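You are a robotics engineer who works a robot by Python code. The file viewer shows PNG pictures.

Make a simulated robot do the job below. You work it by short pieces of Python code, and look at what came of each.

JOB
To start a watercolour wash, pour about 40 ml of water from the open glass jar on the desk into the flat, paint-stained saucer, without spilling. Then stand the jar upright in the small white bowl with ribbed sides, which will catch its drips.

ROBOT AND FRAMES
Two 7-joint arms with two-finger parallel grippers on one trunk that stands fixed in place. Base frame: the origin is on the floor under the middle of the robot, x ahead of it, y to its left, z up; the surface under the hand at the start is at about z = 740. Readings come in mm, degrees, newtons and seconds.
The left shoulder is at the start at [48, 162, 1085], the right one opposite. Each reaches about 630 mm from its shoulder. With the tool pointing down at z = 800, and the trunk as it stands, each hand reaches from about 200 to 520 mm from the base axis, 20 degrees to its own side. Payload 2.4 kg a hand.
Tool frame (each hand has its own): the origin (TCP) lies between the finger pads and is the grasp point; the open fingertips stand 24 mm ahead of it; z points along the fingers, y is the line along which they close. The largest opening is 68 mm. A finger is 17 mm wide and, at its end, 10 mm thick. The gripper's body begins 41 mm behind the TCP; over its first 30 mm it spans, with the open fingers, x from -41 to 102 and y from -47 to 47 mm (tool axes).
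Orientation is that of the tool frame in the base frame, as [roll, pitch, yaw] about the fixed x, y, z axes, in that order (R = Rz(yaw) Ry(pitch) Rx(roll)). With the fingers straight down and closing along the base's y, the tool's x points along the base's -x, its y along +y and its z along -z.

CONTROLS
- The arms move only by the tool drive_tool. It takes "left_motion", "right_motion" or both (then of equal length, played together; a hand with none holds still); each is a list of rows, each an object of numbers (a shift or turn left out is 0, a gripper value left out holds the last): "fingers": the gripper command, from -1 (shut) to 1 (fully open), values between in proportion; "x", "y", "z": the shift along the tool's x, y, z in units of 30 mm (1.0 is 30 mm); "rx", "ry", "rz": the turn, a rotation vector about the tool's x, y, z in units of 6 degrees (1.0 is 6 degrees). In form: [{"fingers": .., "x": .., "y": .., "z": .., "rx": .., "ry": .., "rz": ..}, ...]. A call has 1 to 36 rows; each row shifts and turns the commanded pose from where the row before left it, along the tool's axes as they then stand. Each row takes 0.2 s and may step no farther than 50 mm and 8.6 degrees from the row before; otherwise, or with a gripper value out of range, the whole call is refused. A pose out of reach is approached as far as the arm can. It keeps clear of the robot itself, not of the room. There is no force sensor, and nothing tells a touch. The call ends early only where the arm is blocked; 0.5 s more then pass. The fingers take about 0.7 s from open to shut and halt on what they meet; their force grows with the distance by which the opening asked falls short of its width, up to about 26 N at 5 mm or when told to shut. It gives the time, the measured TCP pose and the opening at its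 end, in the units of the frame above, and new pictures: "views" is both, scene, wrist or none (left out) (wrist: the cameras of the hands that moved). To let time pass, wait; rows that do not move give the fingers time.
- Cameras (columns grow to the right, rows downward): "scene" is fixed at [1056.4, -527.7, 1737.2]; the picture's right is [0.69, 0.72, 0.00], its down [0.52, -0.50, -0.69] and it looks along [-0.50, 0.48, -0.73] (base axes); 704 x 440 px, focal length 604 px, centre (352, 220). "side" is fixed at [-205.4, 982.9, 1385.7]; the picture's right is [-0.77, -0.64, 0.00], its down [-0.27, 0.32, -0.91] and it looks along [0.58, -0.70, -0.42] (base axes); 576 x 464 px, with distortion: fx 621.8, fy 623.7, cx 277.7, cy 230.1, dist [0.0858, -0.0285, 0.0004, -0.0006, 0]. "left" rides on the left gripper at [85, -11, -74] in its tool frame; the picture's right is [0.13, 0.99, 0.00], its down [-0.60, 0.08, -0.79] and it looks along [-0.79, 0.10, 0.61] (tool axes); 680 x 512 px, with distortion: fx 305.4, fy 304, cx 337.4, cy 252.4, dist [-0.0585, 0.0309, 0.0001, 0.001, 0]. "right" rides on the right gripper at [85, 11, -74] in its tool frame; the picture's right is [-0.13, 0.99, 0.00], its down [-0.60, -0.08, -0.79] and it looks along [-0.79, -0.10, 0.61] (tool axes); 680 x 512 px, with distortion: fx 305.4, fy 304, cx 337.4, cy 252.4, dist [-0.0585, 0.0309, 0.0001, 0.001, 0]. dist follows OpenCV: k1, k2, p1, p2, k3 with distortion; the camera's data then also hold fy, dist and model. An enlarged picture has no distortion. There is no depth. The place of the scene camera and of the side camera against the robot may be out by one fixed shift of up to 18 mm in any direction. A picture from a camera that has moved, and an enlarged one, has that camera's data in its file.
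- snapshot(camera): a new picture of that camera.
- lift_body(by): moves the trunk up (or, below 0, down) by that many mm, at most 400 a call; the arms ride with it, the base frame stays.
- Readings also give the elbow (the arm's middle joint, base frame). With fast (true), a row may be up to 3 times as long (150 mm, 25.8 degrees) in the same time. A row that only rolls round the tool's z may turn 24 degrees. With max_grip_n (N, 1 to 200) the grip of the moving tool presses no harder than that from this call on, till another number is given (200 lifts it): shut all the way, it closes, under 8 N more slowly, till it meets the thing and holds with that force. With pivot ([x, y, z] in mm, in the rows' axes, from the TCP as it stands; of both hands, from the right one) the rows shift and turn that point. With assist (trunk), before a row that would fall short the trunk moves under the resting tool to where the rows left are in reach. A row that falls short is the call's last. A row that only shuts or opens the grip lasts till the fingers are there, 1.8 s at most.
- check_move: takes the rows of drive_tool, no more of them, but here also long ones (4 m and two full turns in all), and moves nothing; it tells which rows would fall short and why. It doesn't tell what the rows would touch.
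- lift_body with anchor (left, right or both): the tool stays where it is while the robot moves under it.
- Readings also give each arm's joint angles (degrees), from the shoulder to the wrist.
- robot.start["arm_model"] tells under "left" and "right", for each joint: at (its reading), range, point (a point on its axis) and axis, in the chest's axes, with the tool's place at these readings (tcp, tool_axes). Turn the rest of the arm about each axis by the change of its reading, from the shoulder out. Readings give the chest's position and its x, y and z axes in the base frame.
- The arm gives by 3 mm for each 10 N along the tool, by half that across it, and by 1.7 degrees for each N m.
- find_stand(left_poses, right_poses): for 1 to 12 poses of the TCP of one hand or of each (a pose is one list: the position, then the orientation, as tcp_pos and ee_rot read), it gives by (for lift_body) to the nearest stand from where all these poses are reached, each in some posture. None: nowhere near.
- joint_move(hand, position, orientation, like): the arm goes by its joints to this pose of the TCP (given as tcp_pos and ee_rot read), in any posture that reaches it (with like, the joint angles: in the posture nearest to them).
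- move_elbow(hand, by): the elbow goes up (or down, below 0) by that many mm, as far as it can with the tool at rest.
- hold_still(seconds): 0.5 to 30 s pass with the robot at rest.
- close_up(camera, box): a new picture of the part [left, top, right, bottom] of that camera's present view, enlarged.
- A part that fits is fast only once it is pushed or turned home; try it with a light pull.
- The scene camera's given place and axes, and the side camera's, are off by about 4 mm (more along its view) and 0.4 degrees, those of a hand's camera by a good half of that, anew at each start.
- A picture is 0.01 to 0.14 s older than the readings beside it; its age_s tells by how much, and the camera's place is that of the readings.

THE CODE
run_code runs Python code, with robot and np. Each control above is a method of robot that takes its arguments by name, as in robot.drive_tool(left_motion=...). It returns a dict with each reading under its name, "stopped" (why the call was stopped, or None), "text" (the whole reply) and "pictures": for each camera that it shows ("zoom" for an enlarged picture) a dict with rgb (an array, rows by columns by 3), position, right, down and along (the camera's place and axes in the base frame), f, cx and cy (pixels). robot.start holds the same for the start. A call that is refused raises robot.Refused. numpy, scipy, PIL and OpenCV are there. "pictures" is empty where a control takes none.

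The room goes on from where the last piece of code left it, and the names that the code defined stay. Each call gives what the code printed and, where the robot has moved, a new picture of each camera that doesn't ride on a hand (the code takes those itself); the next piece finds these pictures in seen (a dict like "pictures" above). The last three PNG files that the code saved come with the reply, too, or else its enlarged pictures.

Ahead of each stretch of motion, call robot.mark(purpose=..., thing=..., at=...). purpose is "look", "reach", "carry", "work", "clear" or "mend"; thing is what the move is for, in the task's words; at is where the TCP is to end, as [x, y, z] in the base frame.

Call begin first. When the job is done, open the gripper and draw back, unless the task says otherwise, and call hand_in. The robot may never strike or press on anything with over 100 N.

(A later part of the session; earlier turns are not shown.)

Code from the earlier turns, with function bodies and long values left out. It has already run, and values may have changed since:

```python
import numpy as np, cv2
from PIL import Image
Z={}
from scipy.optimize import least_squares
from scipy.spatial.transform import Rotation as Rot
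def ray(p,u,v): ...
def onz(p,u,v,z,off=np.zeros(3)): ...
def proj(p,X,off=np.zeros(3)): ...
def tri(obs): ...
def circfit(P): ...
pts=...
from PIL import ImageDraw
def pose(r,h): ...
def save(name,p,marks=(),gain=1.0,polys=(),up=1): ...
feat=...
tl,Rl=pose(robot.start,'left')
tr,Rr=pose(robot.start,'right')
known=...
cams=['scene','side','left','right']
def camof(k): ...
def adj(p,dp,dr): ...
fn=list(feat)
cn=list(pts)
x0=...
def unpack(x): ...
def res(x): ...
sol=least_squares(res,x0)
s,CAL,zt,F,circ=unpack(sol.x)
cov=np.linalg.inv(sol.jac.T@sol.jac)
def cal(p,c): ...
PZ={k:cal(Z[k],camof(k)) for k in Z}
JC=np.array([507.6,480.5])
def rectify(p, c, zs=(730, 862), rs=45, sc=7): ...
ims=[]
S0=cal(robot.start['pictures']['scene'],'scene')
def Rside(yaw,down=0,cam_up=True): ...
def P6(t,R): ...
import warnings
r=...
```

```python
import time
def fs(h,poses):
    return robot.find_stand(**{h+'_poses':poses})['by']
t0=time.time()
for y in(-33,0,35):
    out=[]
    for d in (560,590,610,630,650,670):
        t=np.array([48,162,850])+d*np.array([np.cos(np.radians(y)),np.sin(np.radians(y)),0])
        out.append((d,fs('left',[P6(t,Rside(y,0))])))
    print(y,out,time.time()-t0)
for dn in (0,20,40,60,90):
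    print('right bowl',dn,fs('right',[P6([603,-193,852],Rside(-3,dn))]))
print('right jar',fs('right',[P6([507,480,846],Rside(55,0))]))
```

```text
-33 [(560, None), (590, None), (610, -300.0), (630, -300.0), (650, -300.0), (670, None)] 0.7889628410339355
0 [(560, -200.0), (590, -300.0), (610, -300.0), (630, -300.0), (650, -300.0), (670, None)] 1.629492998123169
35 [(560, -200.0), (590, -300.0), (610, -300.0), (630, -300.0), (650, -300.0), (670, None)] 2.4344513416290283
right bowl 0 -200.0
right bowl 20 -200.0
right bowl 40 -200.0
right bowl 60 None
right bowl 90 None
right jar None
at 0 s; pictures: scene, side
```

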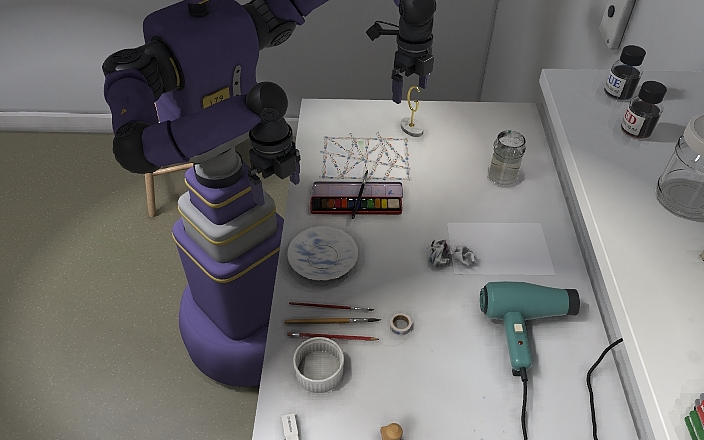

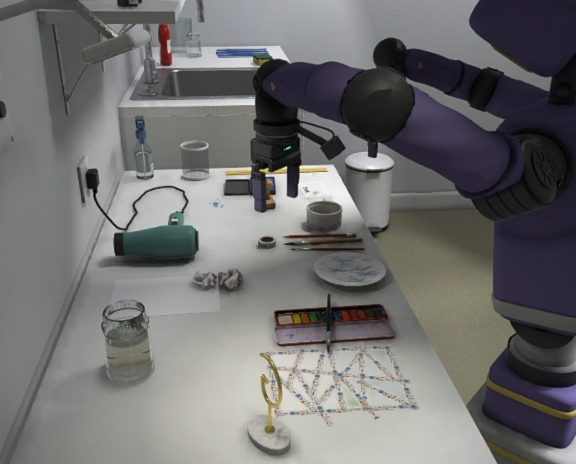

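```python
def maxreach(o,yaw,dn,lo,hi,ok):
    R=Rside(yaw,dn)
    for i in range(7):
        m=(lo+hi)/2;b=fs('left',[P6(o+R[:,2]*m,R)])
        if ok(b): lo=m
        else: hi=m
    return o+R[:,2]*lo,lo
o=np.array([48,162,850.])
Q=[]
for yaw,dn in((0,0),(35,0),(-33,0),(70,0),(0,25),(0,50),(35,40),(-25,30),(0,-10)):
    X,l=maxreach(o,yaw,dn,600,760,lambda b:b is not None)
    print(yaw,dn,X,l,fs('left',[P6(X,Rside(yaw,dn))]));Q.append(X)
for d in range(500,640,10):
    print(d,fs('left',[P6(o+np.array([d,0,0]),Rside(0,0))]),end='; ')
```

```text
0 0 [713. 162. 850.] 665.0 -300.0
35 0 [581.47 535.54 850.  ] 651.25 -300.0
-33 0 [ 595.23 -193.38  850.  ] 652.5 -300.0
70 0 [259.2  742.26 850.  ] 617.5 -300.0
0 25 [675.62 162.   557.34] 692.5 -300.0
0 50 [498.75 162.   312.81] 701.25 -300.0
35 40 [480.98 465.18 406.48] 690.0 -300.0
-25 30 [589.57 -90.54 505.  ] 690.0 -300.0
0 -10 [688.13 162.   962.87] 650.0 -300.0
500 -100.0; 510 -100.0; 520 -100.0; 530 -100.0; 540 -200.0; 550 -200.0; 560 -200.0; 570 -200.0; 580 -300.0; 590 -300.0; 600 -300.0; 610 -300.0; 620 -300.0; 630 -300.0;
at 0 s; pictures: scene, side
```

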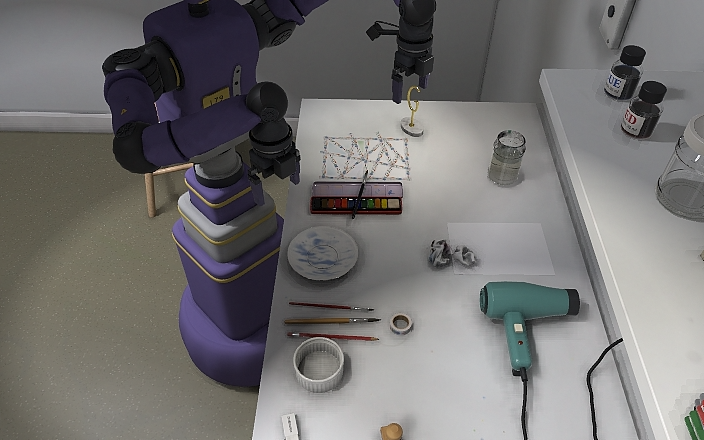

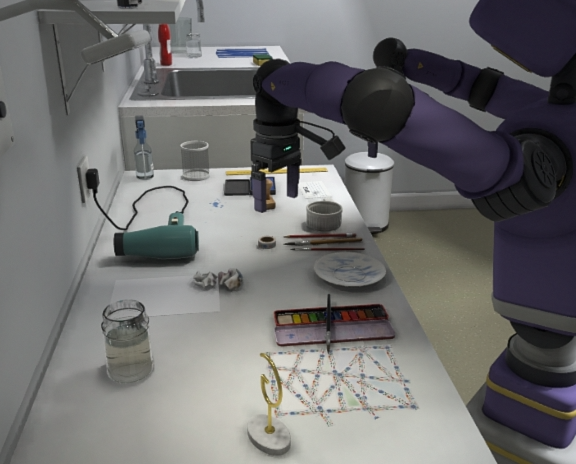

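```python
dirs=((0,0),(35,0),(-25,0),(70,0),(0,25),(0,50),(35,40),(-25,30),(0,-10))
for lev in(0,-100,-200,-300):
    W=[]
    oo=np.array([48,162,1050.+lev])
    for yaw,dn in dirs:
        X,l=maxreach(oo,yaw,dn,560,760,lambda b:b is not None and b>=lev)
        W.append(X-166*Rside(yaw,dn)[:,2]);print(round(l),end=' ')
    W=np.array(W)
    s_=least_squares(lambda v:np.linalg.norm(W-[v[0],162,v[1]],axis=1)-v[2],[48,1085+lev,460],loss='soft_l1')
    print(lev,s_.x,s_.fun)
```

```text
560 560 560 604 560 560 560 560 610 0 [ -24.81 1084.56  468.41] [ -0.32 -11.54  -6.1    0.55   6.19   0.07  -4.47   1.04  43.43]
560 560 560 610 560 560 560 560 627 -100 [-36.79 990.16 480.81] [ -0.33 -13.08  -6.89   0.54   7.02   0.06  -5.09   1.17  59.64]
577 569 572 616 560 560 560 560 649 -200 [-17.18 916.   480.61] [  0.3  -17.59  -9.58   0.43   1.43   5.9   -1.55  -0.87  60.58]
669 657 563 622 649 619 621 637 674 -300 [112.74 779.81 439.5 ] [  0.15   0.93 -98.64   0.11   0.86   0.5   -0.73  -0.51   0.  ]
at 0 s; pictures: scene, side
```

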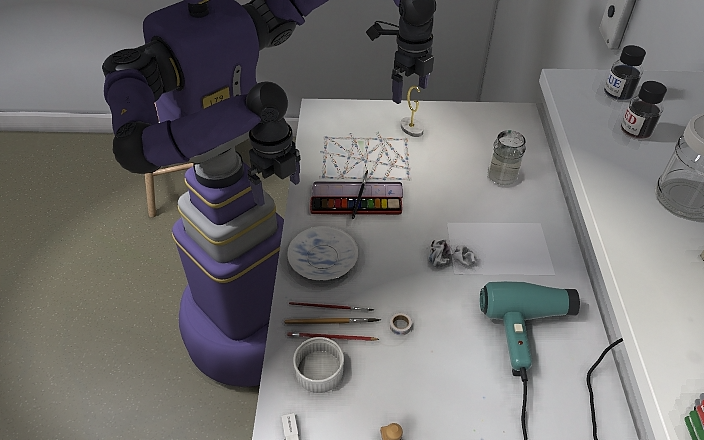

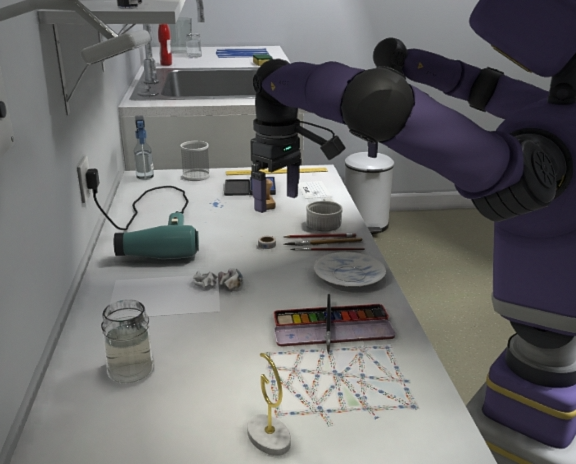

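```python
AM=robot.start['arm_model']
def rotm(a,th):
    a=np.asarray(a,float);a=a/np.linalg.norm(a);K=np.array([[0,-a[2],a[1]],[a[2],0,-a[0]],[-a[1],a[0],0]])
    return np.eye(3)+np.sin(th)*K+(1-np.cos(th))*K@K
def chest(r): return np.array(r['chest position']),np.array(r['chest axes']).T
def fk(h,q,ch,full=False):
    m=AM[h];R=np.eye(3);t=np.zeros(3);Ps=[];As=[]
    for i in range(7):
        p=np.array(m['point'][i]);a=np.array(m['axis'][i])
        Ps.append(R@p+t);As.append(R@a)
        Ri=rotm(a,np.radians(q[i]-m['at'][i]));t=t+R@(p-Ri@p);R=R@Ri
    c,C=ch
    T=c+C@(R@np.array(m['tcp'])+t);RR=C@R@np.array(m['tool_axes']).T
    if full: return T,RR,c+np.array(Ps)@C.T,np.array(As)@C.T
    return T,RR
CH0=chest(robot.start)
for h in('left','right'):
    T,RR,Ps,As=fk(h,robot.start[h+'_joint angles'],CH0,True);print(T,RR,Ps)
    print(fk(h,[0,0,0,0,0,0,0],CH0,True))
def ik(h,T,R,ch,q0,it=100):
    q=np.array(q0,float);rg=np.array(AM[h]['range'])
    for _ in range(it):
        t,r,Ps,As=fk(h,q,ch,True)
        e=np.r_[T-t,200*Rot.from_matrix(R@r.T).as_rotvec()]
        if np.linalg.norm(e)<0.2: break
        J=np.vstack([np.cross(As,t-Ps).T,200*As.T])
        dq=np.degrees(J.T@np.linalg.solve(J@J.T+100*np.eye(6),e));dq*=min(1,15/np.abs(dq).max())
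        q=np.clip(q+dq,rg[:,0],rg[:,1])
    return q,np.linalg.norm(e)
def rows_to(t0,R0,t1,R1,n,f=None):
    return path_rows(t0,R0,[(t0+(t1-t0)*i/n,Rot.from_rotvec(Rot.from_matrix(R1@R0.T).as_rotvec()*i/n).as_matrix()@R0) for i in range(1,n+1)],f)
def path_rows(t,R,path,f=None):
    rows=[]
    for i,(t1,R1) in enumerate(path):
        d=R.T@(t1-t)/30;w=np.degrees(Rot.from_matrix(R.T@R1).as_rotvec())/6
        row=dict(x=float(d[0]),y=float(d[1]),z=float(d[2]),rx=float(w[0]),ry=float(w[1]),rz=float(w[2]))
        if f is not None: row['fingers']=float(f[i] if hasattr(f,'__len__') else f)
        rows.append(row);t,R=t1,R1
    return rows
print(robot.check_move(left_motion=rows_to(tl,Rl,np.array([608,162,1050.]),Rside(0,0),4)))
print(robot.check_move(left_motion=rows_to(tl,Rl,np.array([608,162,1050.]),Rside(0,0,False),4)))
```

```text
[ 365.05  271.71 1031.18] [[-1.   -0.    0.01]
 [-0.    1.   -0.  ]
 [-0.01 -0.   -1.  ]] [[  48.75  101.4  1086.12]
 [  48.73  162.5  1086.16]
 [  72.79  219.26 1122.98]
 [ 153.49  342.29 1206.98]
 [ 228.13  333.34 1212.89]
 [ 364.14  271.79 1197.16]
 [ 364.38  271.79 1142.14]]
(array([-22.89, 162.38, 464.3 ]), array([[-0.99, -0.  , -0.11],
       [-0.  ,  1.  , -0.  ],
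       [ 0.11, -0.  , -0.99]]), array([[  48.75,  101.4 , 1086.12],
       [  48.71,  162.5 , 1086.16],
       [  40.46,  162.49, 1014.84],
       [  47.43,  162.46,  845.56],
       [  13.26,  162.45,  778.33],
       [  -3.92,  162.41,  629.21],
       [ -10.28,  162.41,  574.55]]), array([[ 0.  , -1.  , -0.  ],
       [ 0.99,  0.  , -0.11],
       [ 0.11,  0.  ,  0.99],
       [ 0.  , -1.  , -0.  ],
       [ 0.11,  0.  ,  0.99],
       [ 0.  , -1.  , -0.  ],
       [ 0.11,  0.  ,  0.99]]))
[ 395.18 -100.84 1017.37] [[-1.   -0.    0.01]
 [-0.    1.   -0.  ]
 [-0.01 -0.   -1.  ]] [[  48.81 -100.8  1086.2 ]
 [  48.83 -162.   1086.15]
 [ 109.96 -199.32 1090.04]
 [ 265.14 -265.23 1107.86]
 [ 321.57 -222.03 1132.97]
 [ 394.32 -100.67 1183.33]
 [ 394.61 -100.76 1128.31]]
(array([ -22.57, -162.07,  464.24]), array([[-0.99, -0.  , -0.11],
       [-0.  ,  1.  , -0.  ],
       [ 0.11, -0.  , -0.99]]), array([[  48.81, -100.8 , 1086.2 ],
       [  48.8 , -162.  , 1086.22],
       [  40.61, -161.98, 1014.95],
       [  47.5 , -161.94,  845.56],
       [  13.4 , -162.02,  778.33],
       [  -3.67, -162.08,  629.13],
       [  -9.91, -162.06,  574.46]]), array([[ 0.  , -1.  , -0.  ],
       [-0.99, -0.  ,  0.11],
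       [-0.11, -0.  , -0.99],
       [ 0.  , -1.  ,  0.  ],
       [-0.11, -0.  , -0.99],
       [ 0.  , -1.  ,  0.  ],
       [-0.11, -0.  , -0.99]]))
{'stopped': None, 'text': 'left hand would fall short: row 3, 4 (row 3: joint 1, 5 at its end (1 is at the shoulder); short by 28.0 mm and 19.0 degrees; another posture of the arm reaches the last pose; with assist the robot looks for a place from which the rows are in reach)', 'left hand would fall short': 'row 3, 4 (row 3: joint 1, 5 at its end (1 is at the shoulder); short by 28.0 mm and 19.0 degrees; another posture of the arm reaches the last pose; with assist the robot looks for a place from which the rows are in reach)', 'pictures': {}}
{'stopped': None, 'text': 'left hand would fall short: row 4 (row 4: joint 1, 2 at its end (1 is at the shoulder); short by 9.0 mm and 3.0 degrees; another posture of the arm reaches the last pose; with assist the robot looks for a place from which the rows are in reach)', 'left hand would fall short': 'row 4 (row 4: joint 1, 2 at its end (1 is at the shoulder); short by 9.0 mm and 3.0 degrees; another posture of the arm reaches the last pose; with assist the robot looks for a place from which the rows are in reach)', 'pictures': {}}
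at 0 s; pictures: scene, side
```

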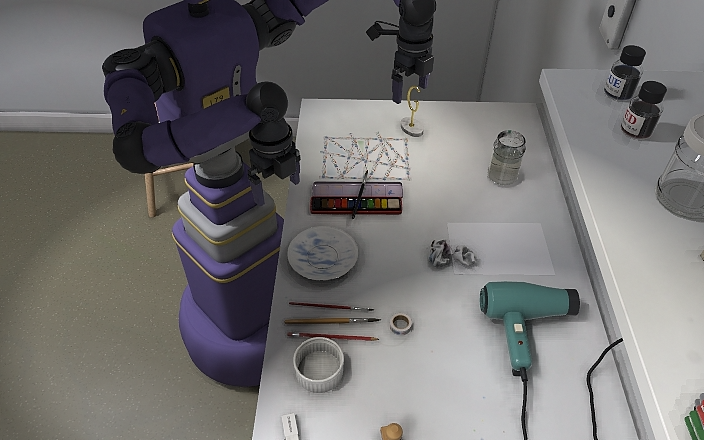

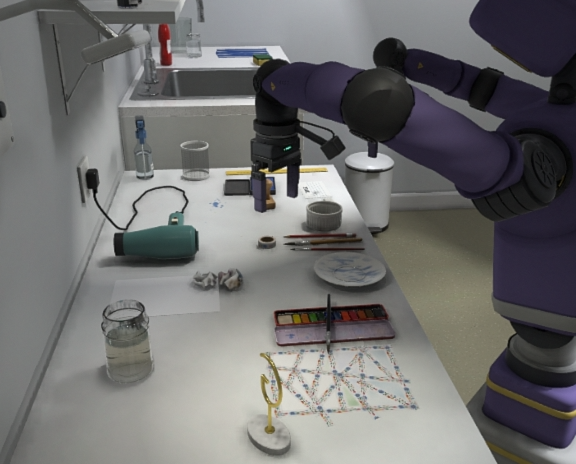

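```python
print([fs('left',[P6([48+d,162,1050],Rside(0,0))]) for d in(480,520,560,580,600,620)])
rng=np.random.default_rng(0)
def allik(h,T,R,ch,n=40):
    rg=np.array(AM[h]['range']);out=[]
    for i in range(n):
        q,e=ik(h,T,R,ch,rng.uniform(rg[:,0],rg[:,1]),60)
        if e<0.5: out.append(q)
    return out
for dn in(0,15,30):
    R=Rside(35,dn);T=np.array([507.6,480.5,847])-8*R[:,2]
    print(dn,robot.check_move(left_motion=rows_to(tl,Rl,T,R,1))['text'])
    for dz in(0,-60,-120):
        ch=(CH0[0]+[0,0,dz],CH0[1]);s=allik('left',T,R,ch,15)
        print('  ',dz,len(s),[q.round(0).tolist() for q in s[:3]])
```

```text
[0.0, 0.0, -100.0, -100.0, -100.0, None]
0 left hand would fall short: row 1 (row 1: joint 1, 2 at its end (1 is at the shoulder); short by 84.0 mm and 43.0 degrees; another posture of the arm reaches the last pose; with assist the robot looks for a place from which the rows are in reach)
   0 11 [[61.0, 47.0, -95.0, 37.0, 136.0, 43.0, 153.0], [77.0, 20.0, 147.0, 37.0, -148.0, 47.0, -161.0], [42.0, 20.0, 33.0, 37.0, -14.0, 13.0, -172.0]]
   -60 11 [[65.0, 2.0, 86.0, 61.0, 49.0, -31.0, 69.0], [34.0, 43.0, -13.0, 60.0, -53.0, -24.0, -82.0], [40.0, 16.0, 37.0, 60.0, 28.0, -8.0, 144.0]]
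   -120 9 [[41.0, 18.0, 32.0, 72.0, 3.0, -21.0, 172.0], [71.0, -1.0, 82.0, 72.0, 29.0, -35.0, 87.0], [60.0, 1.0, 67.0, 72.0, 27.0, -29.0, 107.0]]
15 left hand would fall short: row 1 (row 1: joint 1, 2 at its end (1 is at the shoulder); short by 51.0 mm and 25.0 degrees; another posture of the arm reaches the last pose; with assist the robot looks for a place from which the rows are in reach)
   0 8 [[57.0, 7.0, 72.0, 52.0, -156.0, 22.0, -74.0], [41.0, 19.0, 33.0, 52.0, 3.0, -16.0, 172.0], [65.0, 5.0, 88.0, 53.0, 25.0, -25.0, 86.0]]
   -60 6 [[92.0, 5.0, 119.0, 67.0, 6.0, -36.0, 62.0], [104.0, 16.0, 143.0, 67.0, 4.0, -38.0, 33.0], [73.0, 0.0, 89.0, 67.0, 7.0, -34.0, 98.0]]
   -120 10 [[114.0, 65.0, -135.0, 75.0, 6.0, -38.0, -66.0], [120.0, 61.0, -147.0, 75.0, 6.0, -37.0, -58.0], [44.0, 58.0, -25.0, 75.0, 5.0, -42.0, -122.0]]
30 left hand would fall short: row 1 (row 1: joint 1, 2 at its end (1 is at the shoulder); short by 29.0 mm and 13.0 degrees; another posture of the arm reaches the last pose; with assist the robot looks for a place from which the rows are in reach)
   0 8 [[97.0, 20.0, 147.0, 53.0, -15.0, -20.0, 49.0], [57.0, 55.0, -60.0, 53.0, 19.0, -30.0, -113.0], [57.0, 55.0, -60.0, 53.0, -161.0, 30.0, 67.0]]
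   -60 10 [[112.0, 56.0, -147.0, 64.0, 32.0, -25.0, -74.0], [54.0, 15.0, 41.0, 64.0, -8.0, -50.0, 165.0], [54.0, 15.0, 42.0, 64.0, -9.0, -50.0, 165.0]]
   -120 9 [[75.0, 66.0, -66.0, 69.0, -144.0, 46.0, 54.0], [51.0, 35.0, 11.0, 69.0, 7.0, -61.0, -169.0], [50.0, 48.0, -9.0, 69.0, -161.0, 58.0, 27.0]]
at 0 s; pictures: scene, side
```

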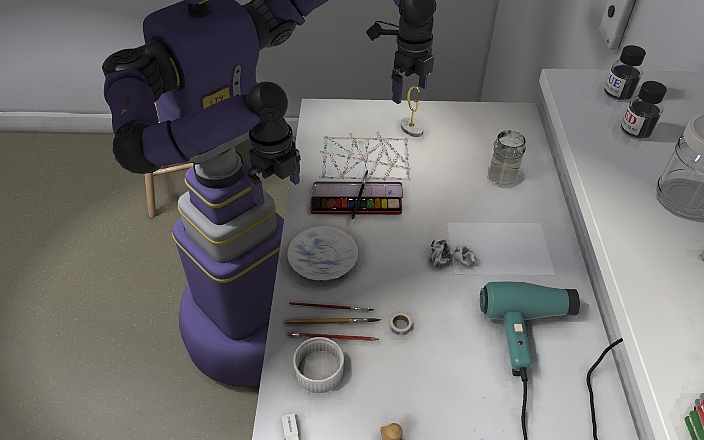

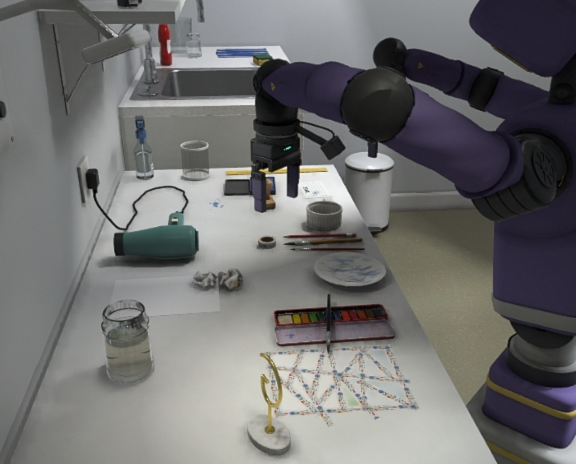

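```python
for yaw in(-33,-36):
  for z in(852,905):
    R=Rside(yaw,0);T=np.array([603.4,-193.4,z])-12*R[:,2]
    print(yaw,z,robot.check_move(left_motion=rows_to(tl,Rl,T,R,1))['text'], fs('left',[P6(T,R)]))
a=robot.close_up(camera='scene', box=[90,0,330,260])['pictures']['zoom'];save('a',a,gain=1.4)
b=robot.close_up(camera='side', box=[400,150,576,464])['pictures']['zoom'];save('b',b,gain=1.4)
```

```text
-33 852 left hand would fall short: row 1 (row 1: joint 1, 2, 5 at its end (1 is at the shoulder); short by 304.0 mm and 88.0 degrees; the last pose is in reach with the trunk moved by -300.0 mm; with assist the robot looks for a place from which the rows are in reach) -300.0
-33 905 left hand would fall short: row 1 (row 1: joint 1, 2, 5 at its end (1 is at the shoulder); short by 276.0 mm and 82.0 degrees; the last pose is in reach with the trunk moved by -300.0 mm; with assist the robot looks for a place from which the rows are in reach) None
-36 852 left hand would fall short: row 1 (row 1: joint 1, 2, 5 at its end (1 is at the shoulder); short by 306.0 mm and 87.0 degrees; the last pose is in reach with the trunk moved by -300.0 mm; with assist the robot looks for a place from which the rows are in reach) -300.0
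-36 905 left hand would fall short: row 1 (row 1: joint 1, 2, 5 at its end (1 is at the shoulder); short by 284.0 mm and 83.0 degrees; the last pose is in reach with the trunk moved by -300.0 mm; with assist the robot looks for a place from which the rows are in reach) None
at 0 s; pictures: scene, side, a.png, b.png
```

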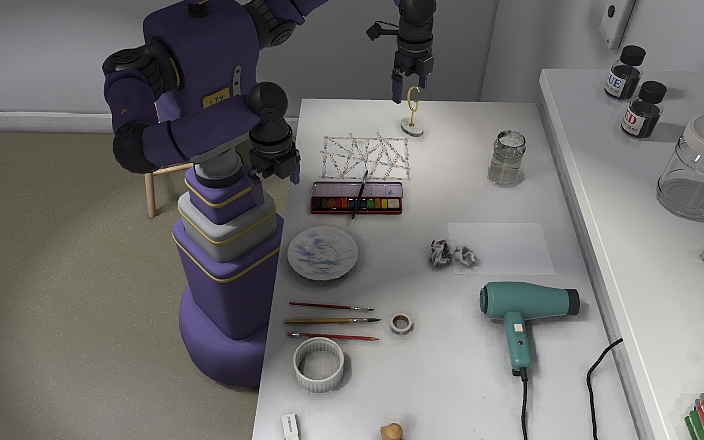

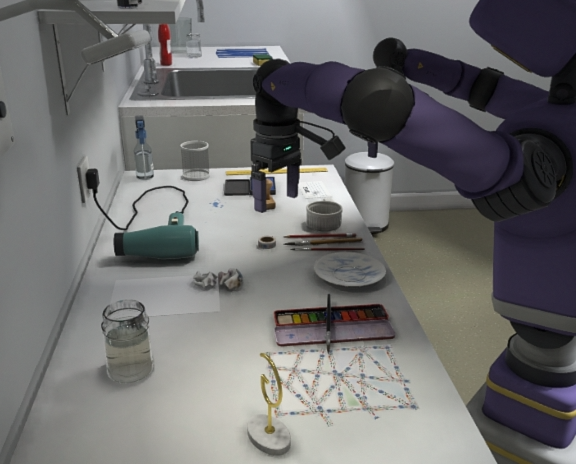

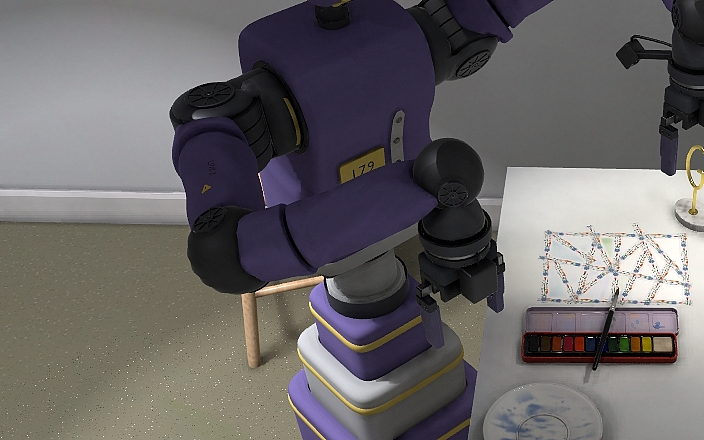

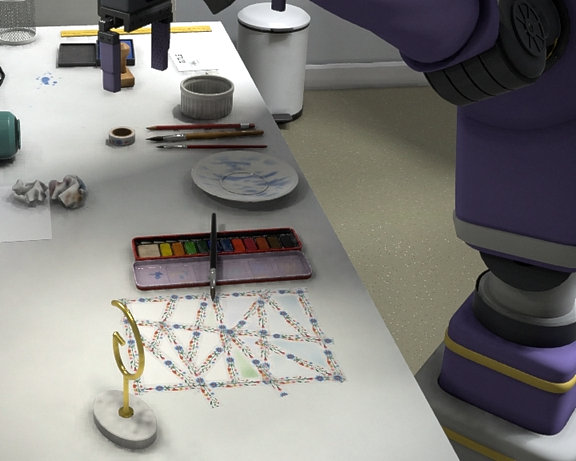

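```python
DN=12
def grasp_pose(c,yaw,dn=DN,zc=848.,back=11):
    R=Rside(yaw,dn);return np.r_[c,zc]-back*R[:,2],R
Tg,Rg=grasp_pose(JC,35)
q0=np.array(robot.start['left_joint angles'])
sols=allik('left',Tg,Rg,CH0,200)
rg=np.array(AM['left']['range'])
L=[]
for q in sols:
    el=fk('left',q,CH0,True)[2][3];mg=np.minimum(q-rg[:,0],rg[:,1]-q).min()
    L.append((np.abs(q-q0).max(),np.abs(q-q0).sum(),mg,q,el))
L.sort(key=lambda a:a[1])
for a in L[:40]:
    if a[2]>5: print(round(a[0]),round(a[1]),round(a[2]),a[3].round(0),a[4].round(0))
a=robot.close_up(camera='side', box=[85,292,170,345])['pictures']['zoom'];Z['neck_side']=a;save('a',a,gain=1.5,up=2)
b=robot.close_up(camera='left', box=[450,160,545,240])['pictures']['zoom'];Z['neck_left']=b;save('b',b,gain=1.7,up=2)
```

```text
99 382 10 [ 35.  29.   9.  53. 154.  15.  48.] [168. 284. 916.]
100 389 13 [ 34.  31.   5.  53. 151.  16.  55.] [166. 289. 919.]
100 394 14 [ 34.  33.   3.  53. 150.  17.  59.] [165. 292. 920.]
101 400 16 [ 34.  34.  -1.  53. 148.  18.  64.] [163. 297. 923.]
103 413 18 [ 34.  37.  -8.  53. 146.  19.  74.] [161. 305. 929.]
107 438 19 [ 36.  43. -20.  53. 145.  23.  87.] [160. 319. 941.]
107 442 19 [ 37.  44. -22.  53. 145.  23.  89.] [160. 320. 943.]
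108 453 19 [ 38.  46. -28.  53. 145.  25.  94.] [160. 325. 948.]
109 458 19 [ 39.  46. -31.  53. 145.  25.  96.] [160. 327. 950.]
112 489 17 [ 43.  51. -45.  53. 147.  29. 106.] [163. 336. 964.]
123 503 28 [ 59.   5.  80.  53.  35. -24.  87.] [239. 209. 947.]
123 504 28 [ 62.   5.  86.  53.  35. -26.  81.] [245. 208. 955.]
119 507 32 [ 49.   9.  57.  53.  30. -17. 118.] [215. 222. 923.]
123 509 28 [ 68.   5.  98.  53.  33. -29.  70.] [254. 209. 970.]
117 511 34 [ 47.  11.  53.  53.  27. -16. 126.] [209. 227. 919.]
117 513 34 [ 46.  11.  52.  53.  26. -15. 128.] [208. 228. 918.]
117 513 34 [ 46.  11.  51.  53.  26. -15. 129.] [208. 228. 918.]
119 519 25 [ 79.   9. 122.  53.  26. -36.  48.] [ 267.  222. 1004.]
117 522 18 [ 83.  11. 129.  53.  23. -37.  42.] [ 269.  229. 1014.]
113 526 8 [ 86.  15. 139.  53.  19. -39.  34.] [ 269.  240. 1026.]
136 539 12 [ 41.  16.  37.  53.  10. -13. 160.] [192. 245. 911.]
117 542 13 [ 54.  55. -70.  53. 151.  33. 120.] [171. 344. 986.]
at 0 s; pictures: a.png, b.png
```

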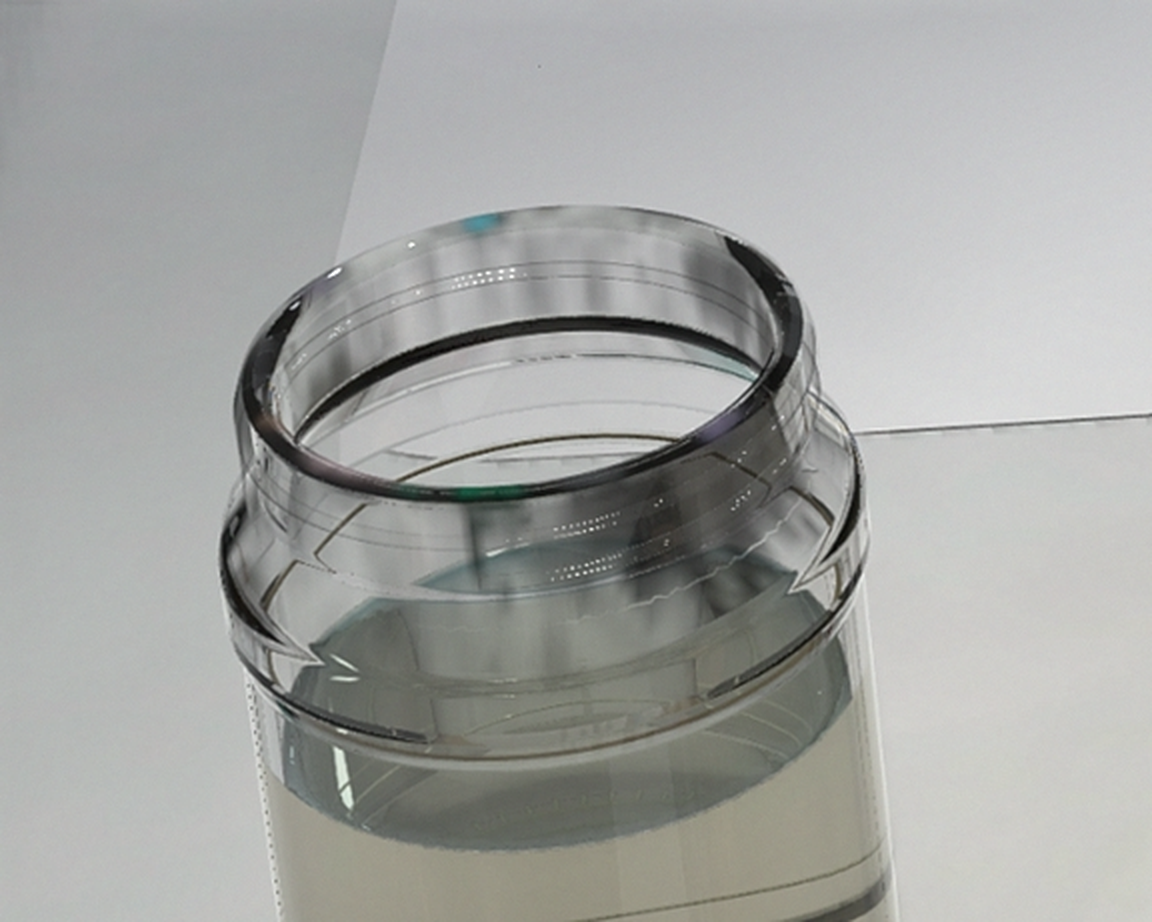

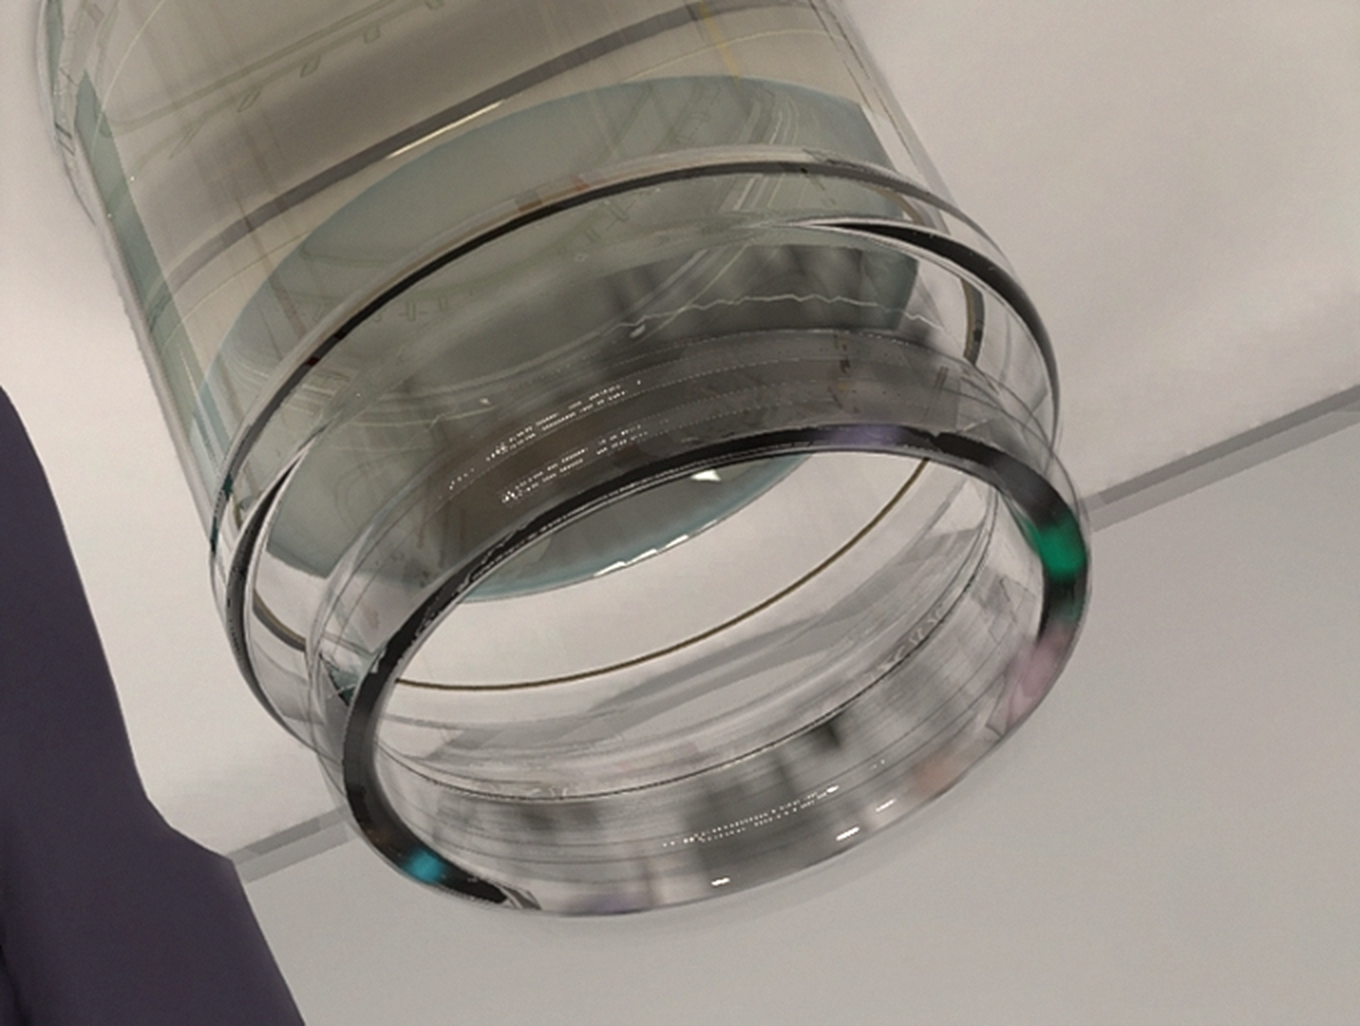

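```python
for k in('neck_side','neck_left'): PZ[k]=cal(Z[k],camof(k))
def circ3(c,z,r,n=120):
    a=np.linspace(0,2*np.pi,n,endpoint=False);return np.stack([c[0]+r*np.cos(a),c[1]+r*np.sin(a),z+0*a],1)
ims=[]
for k in('neck_side','neck_left'):
    sc=10;g=rectify(PZ[k],JC,zs=(770,878),rs=40,sc=sc).astype(float);g=np.clip((g-20)*1.8,0,255).astype(np.uint8)
    im=Image.fromarray(g);d=ImageDraw.Draw(im)
    for z in range(775,878,5):
        y=(878-z)*sc;d.line([0,y,8,y],fill=(255,0,0));d.text((10,y-5),str(z),fill=(255,0,0))
    ims.append(np.array(im))
Image.fromarray(np.hstack(ims)).save('rect.png')
for k in('neck_side','neck_left'):
    v=np.r_[JC,845]-PZ[k]['position'];print(k,np.hypot(*v[:2]),v[2],np.degrees(np.arctan2(v[2],np.hypot(*v[:2]))))
```

```text
neck_side 872.2423564344472 -533.8877028859822 -31.470234485672258
neck_left 313.6002303693024 -257.81773201725764 -39.42438502401359
at 0 s; pictures: rect.png
```

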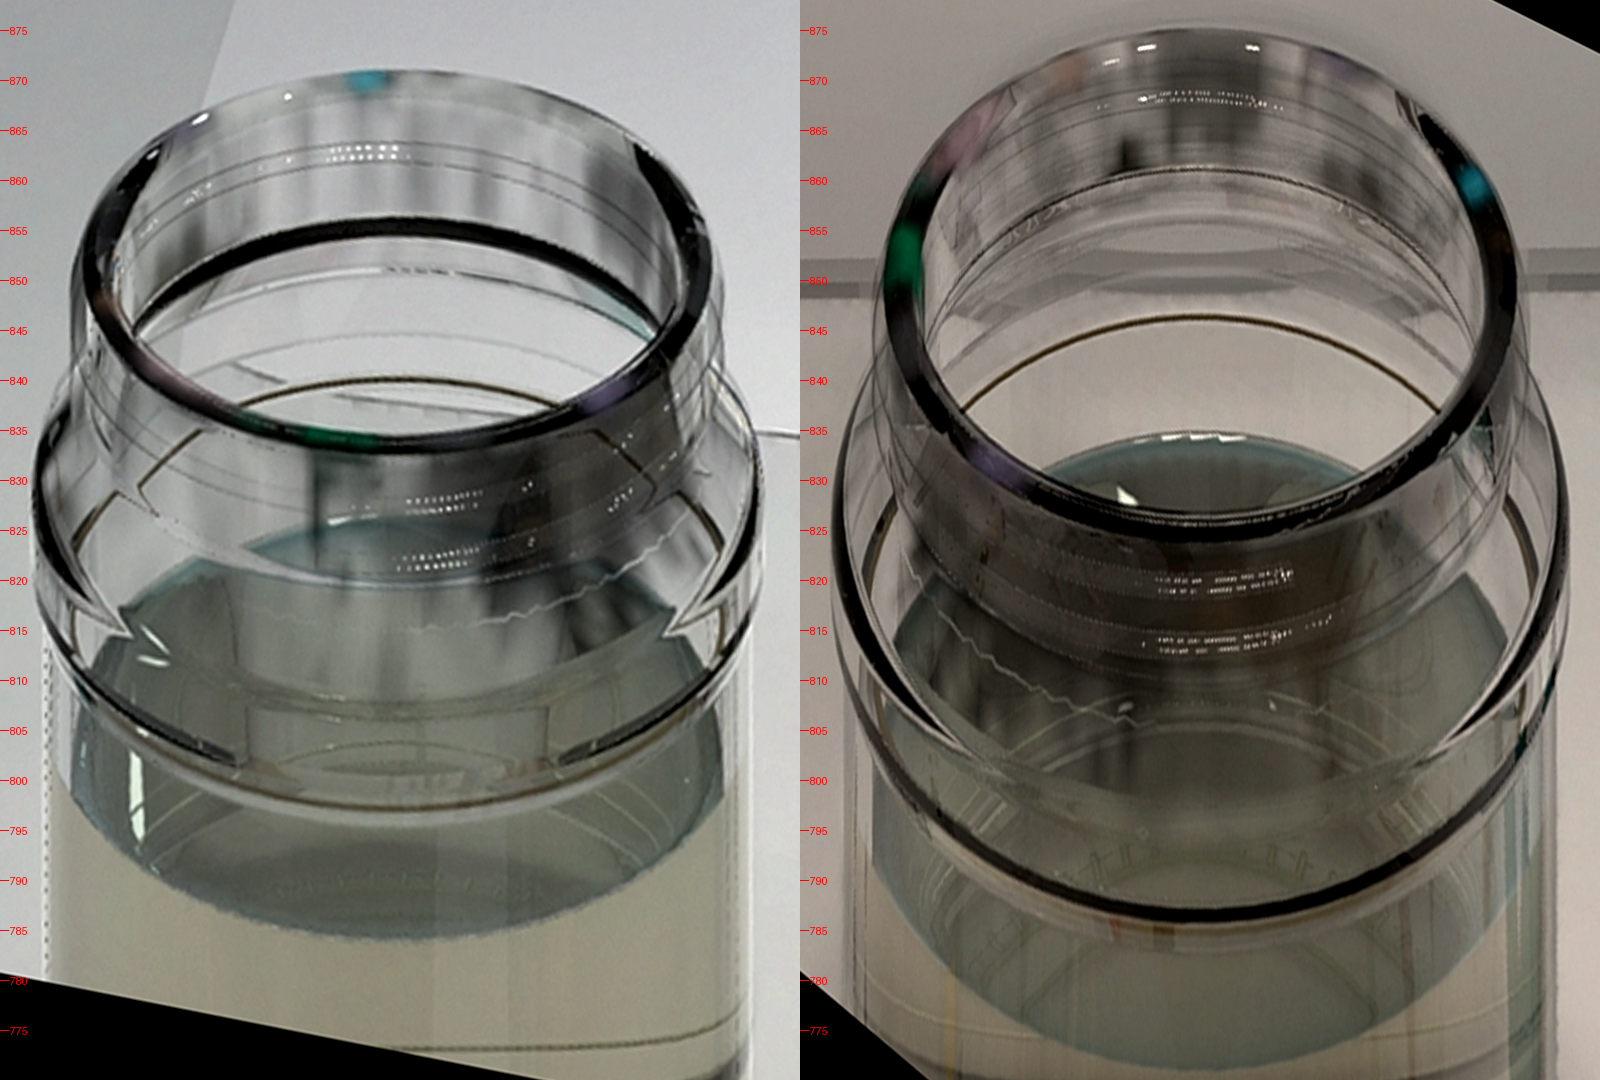

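```python
DN=10;ZG=846.5;BACK=10
def grasp_pose(c,yaw,dn=DN,zc=ZG,back=BACK):
    R=Rside(yaw,dn);return np.r_[c,zc]-back*R[:,2],R
Tg,Rg=grasp_pose(JC,35)
Tp=Tg-65*Rg[:,2]+[0,0,30]
handpts=np.array([[x,y,z] for x,y,z in [(9,44,24),(-9,44,24),(9,-44,24),(-9,-44,24),(-41,47,-41),(-41,-47,-41),(102,30,-41),(102,-30,-41),(110,30,-90),(110,-30,-90),(-41,47,-100),(-41,-47,-100)]],float)
def cyl_d(P,c,r,top):
    dr=np.maximum(np.linalg.norm(P[:,:2]-c,axis=1)-r,0);dz=np.maximum(P[:,2]-top,0);return np.hypot(dr,dz).min()
S1=cal(robot.start['pictures']['side'],'side')
print('stand top',tri([(S0,414,86),(S1,264,353)]),tri([(S0,412,126),(S1,270,430)]))
for like in([36,43,-20,53,145,23,87],[34,33,3,53,150,17,59],[43,51,-45,53,147,29,106],[49,9,57,53,30,-17,118]):
    q1,e=ik('left',Tp,Rg,CH0,like);print(q1.round(0),e)
    for s_ in np.linspace(0,1,11):
        T,R,Ps,As=fk('left',q0+(q1-q0)*s_,CH0,True);H=T+handpts@R.T
        arm=np.linspace(Ps[3],Ps[5],8)
        print('   ',T.round(0),'jar',round(cyl_d(H,JC,37,853)),'stand',round(cyl_d(H,np.array([228,459]),35,870)),round(cyl_d(arm,np.array([228,459]),35,870)),'minz',round(H[:,2].min()),Ps[3].round(0))
```

```text
stand top (array([238.35, 448.03, 877.39]), [np.float64(5.38083569905671), np.float64(5.380835699056558)]) (array([233.78, 450.88, 750.7 ]), [np.float64(0.599541501609792), np.float64(0.5995415016097055)])
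[ 15.  56. -15.  90. 156.  44.  86.] 0.007326918807086647
    [ 365.  272. 1031.] jar 233 stand 209 350 minz 1007 [ 153.  342. 1207.]
    [ 384.  281. 1028.] jar 216 stand 208 330 minz 993 [ 133.  362. 1191.]
    [ 405.  295. 1030.] jar 201 stand 215 306 minz 986 [ 115.  378. 1171.]
    [ 424.  315. 1035.] jar 187 stand 225 279 minz 985 [  98.  390. 1148.]
    [ 439.  341. 1038.] jar 174 stand 199 248 minz 988 [  85.  398. 1121.]
    [ 450.  370. 1036.] jar 159 stand 168 215 minz 986 [  76.  401. 1092.]
    [ 455.  401. 1025.] jar 141 stand 141 179 minz 970 [  71.  401. 1062.]
    [ 457.  427. 1004.] jar 117 stand 124 144 minz 943 [  71.  396. 1032.]
    [455. 444. 972.] jar 95 stand 121 114 minz 914 [  74.  387. 1002.]
    [451. 449. 933.] jar 64 stand 83 96 minz 885 [ 82. 373. 975.]
    [447. 438. 890.] jar 39 stand 79 97 minz 856 [ 93. 356. 950.]
[ 12.  38.   6.  90. 159.  36.  58.] 0.006763614790394203
    [ 365.  272. 1031.] jar 233 stand 209 350 minz 1007 [ 153.  342. 1207.]
    [ 384.  279. 1033.] jar 220 stand 213 327 minz 996 [ 130.  365. 1186.]
    [ 403.  291. 1041.] jar 210 stand 221 301 minz 996 [ 109.  383. 1160.]
    [ 421.  311. 1053.] jar 203 stand 232 272 minz 1003 [  91.  395. 1130.]
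    [ 434.  339. 1063.] jar 195 stand 211 239 minz 1013 [  77.  401. 1096.]
    [ 442.  374. 1065.] jar 182 stand 180 204 minz 1018 [  67.  401. 1060.]
    [ 445.  409. 1055.] jar 157 stand 151 168 minz 990 [  63.  394. 1023.]
    [ 445.  439. 1031.] jar 129 stand 128 133 minz 955 [ 64. 382. 988.]
    [444. 458. 992.] jar 100 stand 119 102 minz 921 [ 70. 363. 955.]
    [444. 459. 943.] jar 72 stand 80 87 minz 891 [ 80. 339. 926.]
    [447. 438. 890.] jar 39 stand 79 101 minz 856 [ 94. 311. 902.]
[ 29.  68. -43.  90. 157.  50. 105.] 0.007139221188640649
    [ 365.  272. 1031.] jar 233 stand 209 350 minz 1007 [ 153.  342. 1207.]
    [ 384.  287. 1027.] jar 214 stand 203 333 minz 992 [ 133.  359. 1196.]
    [ 403.  305. 1026.] jar 195 stand 205 310 minz 983 [ 114.  374. 1181.]
    [ 421.  328. 1026.] jar 177 stand 212 283 minz 978 [  98.  386. 1161.]
    [ 436.  355. 1025.] jar 159 stand 188 251 minz 974 [  85.  394. 1139.]
    [ 446.  384. 1018.] jar 141 stand 155 216 minz 968 [  78.  400. 1114.]
    [ 452.  411. 1005.] jar 122 stand 129 179 minz 955 [  74.  402. 1089.]
    [454. 432. 983.] jar 101 stand 115 144 minz 928 [  76.  400. 1063.]
    [453. 446. 955.] jar 78 stand 111 117 minz 903 [  82.  396. 1038.]
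    [451. 448. 922.] jar 55 stand 80 102 minz 878 [  93.  388. 1015.]
    [447. 438. 890.] jar 39 stand 79 102 minz 856 [107. 377. 995.]
[ 44.  -8.  64.  90.  20. -35. 123.] 0.00692827956500094
    [ 365.  272. 1031.] jar 233 stand 209 350 minz 1007 [ 153.  342. 1207.]
    [ 383.  317. 1060.] jar 224 stand 213 326 minz 1028 [ 117.  374. 1178.]
    [ 391.  367. 1086.] jar 223 stand 216 293 minz 1045 [  87.  394. 1137.]
    [ 389.  418. 1102.] jar 223 stand 213 256 minz 1054 [  68.  402. 1088.]
    [ 379.  466. 1104.] jar 219 stand 215 218 minz 1053 [  62.  397. 1035.]
    [ 368.  507. 1089.] jar 207 stand 199 179 minz 1040 [ 69. 379. 984.]
    [ 362.  535. 1057.] jar 186 stand 144 143 minz 1003 [ 88. 350. 940.]
    [ 365.  545. 1013.] jar 149 stand 89 111 minz 952 [115. 310. 908.]
    [381. 533. 965.] jar 100 stand 56 86 minz 907 [147. 262. 890.]
    [410. 497. 921.] jar 49 stand 49 78 minz 873 [178. 208. 888.]
    [447. 438. 890.] jar 39 stand 79 118 minz 856 [203. 152. 902.]
at 0 s; pictures: none, as the robot has not moved
```

```python
HC=np.array([497.,92.])
def interp(t0,R0,t1,R1,s): return t0+(t1-t0)*s,Rot.from_rotvec(Rot.from_matrix(R1@R0.T).as_rotvec()*s).as_matrix()@R0
for like in([15,56,-15,90,-24,-44,-94],[29,68,-43,90,-23,-50,-75],[15,56,-15,90,156,44,86]):
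    q1,e=ik('left',Tp,Rg,CH0,like);print(q1.round(0),e)
    for s_ in np.linspace(0,1,11):
        T,R,Ps,As=fk('left',q0+(q1-q0)*s_,CH0,True);H=T+handpts@R.T
        arm=np.linspace(Ps[3],Ps[5],8)
        print('   ',T.round(0),'jar',round(cyl_d(H,JC,37,853)),'stand',round(cyl_d(H,np.array([234,451]),35,880)),round(cyl_d(arm,np.array([234,451]),35,880)),'minz',round(H[:,2].min()),R[:,2])
    q=q1
    Th,Rh=grasp_pose(HC,-12)
    for s_ in np.linspace(0,1,6):
        t,R=interp(Tg,Rg,Th,Rh,s_);q,e=ik('left',t+[0,0,50*np.sin(np.pi*s_)],R,CH0,q);print('      ',q.round(0),round(e,1))
```

```text
[ 15.  56. -15.  90. -24. -44. -94.] 0.04485603179531526
    [ 365.  272. 1031.] jar 233 stand 195 338 minz 1007 [ 0.01 -0.   -1.  ]
    [ 377.  337. 1024.] jar 193 stand 176 318 minz 993 [ 0.16  0.13 -0.98]
    [ 380.  397. 1016.] jar 173 stand 149 295 minz 977 [ 0.27  0.27 -0.93]
    [ 377.  449. 1004.] jar 152 stand 125 268 minz 960 [ 0.34  0.4  -0.85]
    [373. 490. 989.] jar 135 stand 110 238 minz 942 [ 0.39  0.51 -0.76]
    [371. 518. 971.] jar 130 stand 110 204 minz 921 [ 0.44  0.6  -0.67]
    [373. 531. 951.] jar 130 stand 88 169 minz 902 [ 0.49  0.66 -0.57]
    [382. 530. 931.] jar 105 stand 58 133 minz 885 [ 0.55  0.69 -0.48]
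    [398. 515. 912.] jar 70 stand 41 102 minz 873 [ 0.62  0.68 -0.38]
    [421. 484. 898.] jar 42 stand 48 83 minz 859 [ 0.71  0.64 -0.28]
    [447. 438. 890.] jar 39 stand 71 84 minz 856 [ 0.81  0.56 -0.17]
       [ 36.  41. -17.  51. -45. -21. -87.] 0.0
       [ 27.  48. -23.  79. -26. -33. -99.] 0.2
       [  25.   49.  -27.   95.  -21.  -39. -104.] 0.0
       [  27.   46.  -33.  102.  -21.  -40. -108.] 0.0
       [  28.   38.  -39.  102.  -25.  -38. -111.] 0.1
       [  29.   29.  -44.   95.  -31.  -31. -111.] 0.2
[ 29.  68. -43.  90. -23. -50. -75.] 0.010931847833392272
    [ 365.  272. 1031.] jar 233 stand 195 338 minz 1007 [ 0.01 -0.   -1.  ]
    [ 372.  343. 1024.] jar 194 stand 170 321 minz 992 [ 0.13  0.17 -0.98]
    [ 369.  408. 1016.] jar 179 stand 146 299 minz 977 [ 0.2   0.33 -0.92]
    [ 360.  463. 1005.] jar 157 stand 112 272 minz 960 [ 0.25  0.47 -0.85]
    [352. 505. 989.] jar 150 stand 97 240 minz 942 [ 0.28  0.59 -0.76]
    [348. 533. 971.] jar 154 stand 100 204 minz 922 [ 0.31  0.68 -0.66]
    [351. 546. 951.] jar 153 stand 79 167 minz 903 [ 0.36  0.74 -0.56]
    [364. 543. 931.] jar 121 stand 54 132 minz 887 [ 0.44  0.77 -0.47]
    [386. 525. 913.] jar 78 stand 36 104 minz 873 [ 0.55  0.75 -0.37]
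    [415. 490. 898.] jar 42 stand 45 88 minz 859 [ 0.68  0.69 -0.27]
    [447. 438. 890.] jar 39 stand 71 88 minz 856 [ 0.81  0.56 -0.17]
       [ 43.  49. -43.  51. -41. -28. -69.] 0.2
       [ 37.  57. -45.  79. -28. -38. -81.] 0.1
       [ 37.  58. -48.  95. -24. -43. -87.] 0.0
       [ 38.  54. -51. 102. -24. -45. -92.] 0.2
       [ 39.  46. -55. 102. -28. -43. -95.] 0.1
       [ 39.  35. -60.  95. -35. -37. -95.] 0.2
[ 15.  56. -15.  90. 156.  44.  86.] 0.04456130221559551
    [ 365.  272. 1031.] jar 233 stand 195 338 minz 1007 [ 0.01 -0.   -1.  ]
    [ 384.  281. 1028.] jar 216 stand 194 318 minz 993 [ 0.2  -0.2  -0.96]
    [ 405.  295. 1030.] jar 201 stand 202 295 minz 986 [ 0.42 -0.34 -0.84]
    [ 424.  315. 1035.] jar 187 stand 212 268 minz 985 [ 0.62 -0.41 -0.67]
    [ 439.  341. 1038.] jar 174 stand 187 238 minz 988 [ 0.79 -0.39 -0.47]
    [ 450.  370. 1036.] jar 159 stand 155 204 minz 986 [ 0.92 -0.29 -0.28]
    [ 455.  401. 1025.] jar 141 stand 129 169 minz 970 [ 0.98 -0.13 -0.13]
    [ 457.  427. 1004.] jar 117 stand 112 133 minz 943 [ 1.    0.06 -0.04]
    [455. 444. 972.] jar 95 stand 111 102 minz 914 [ 0.97  0.26 -0.02]
    [451. 449. 933.] jar 64 stand 73 83 minz 885 [ 0.9   0.43 -0.07]
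    [447. 438. 890.] jar 39 stand 71 84 minz 856 [ 0.81  0.56 -0.17]
       [ 36.  41. -17.  51. 135.  21.  93.] 0.0
       [ 27.  48. -23.  79. 154.  33.  81.] 0.2
       [ 25.  50. -27.  95. 159.  38.  76.] 0.0
       [ 27.  46. -33. 102. 159.  40.  72.] 0.0
       [ 28.  38. -39. 102. 155.  37.  69.] 0.1
       [ 29.  29. -44.  95. 149.  31.  69.] 0.2
at 0 s; pictures: none, as the robot has not moved
```

```python
Tp=Tg-65*Rg[:,2]+[0,0,50]
q1,e=ik('left',Tp,Rg,CH0,[18,58,-22,90,-24,-44,-90]);print(q1)
robot.mark(purpose='reach',thing='open glass jar',at=[float(v) for v in Tg])
p6=P6(Tp,Rg)
r=robot.joint_move(hand='left',position=p6[:3],orientation=p6[3:],like=[float(v) for v in q1]);print(r['text'])
LA=robot.snapshot(camera='left')['pictures']['left'];save('a',LA,gain=1.3,up=2)
rA=r
```

```text
[ 17.24  62.08 -20.41  93.62 -19.67 -47.38 -91.42]
time_s: 3.5
left_tcp_pos: [447.0, 438.0, 910.0]
left_ee_rot: [-179.6, -80.1, 34.7]
left_opening: 67.9
left_joint angles: [16.8, 64.1, -21.5, 95.5, -19.5, -49.1, -89.4]
left_elbow: [92.0, 369.3, 980.4]
right_tcp_pos: [399.4, -101.1, 1014.2]
right_ee_rot: [-179.9, -0.1, -180.0]
right_opening: 67.8
right_joint angles: [100.1, 31.5, -72.3, 89.4, -87.2, 109.5, -121.2]
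right_elbow: [260.8, -267.1, 1109.4]
trunk travel left (down, up): [-300.0, 550.0]
chest position: [33.6, 1.2, 1088.2]
chest axes: [[0.9929, -0.0002, -0.1187], [0.0, 1.0, -0.0014], [0.1187, 0.0014, 0.9929]]
at 4 s; pictures: scene, side, a.png
```

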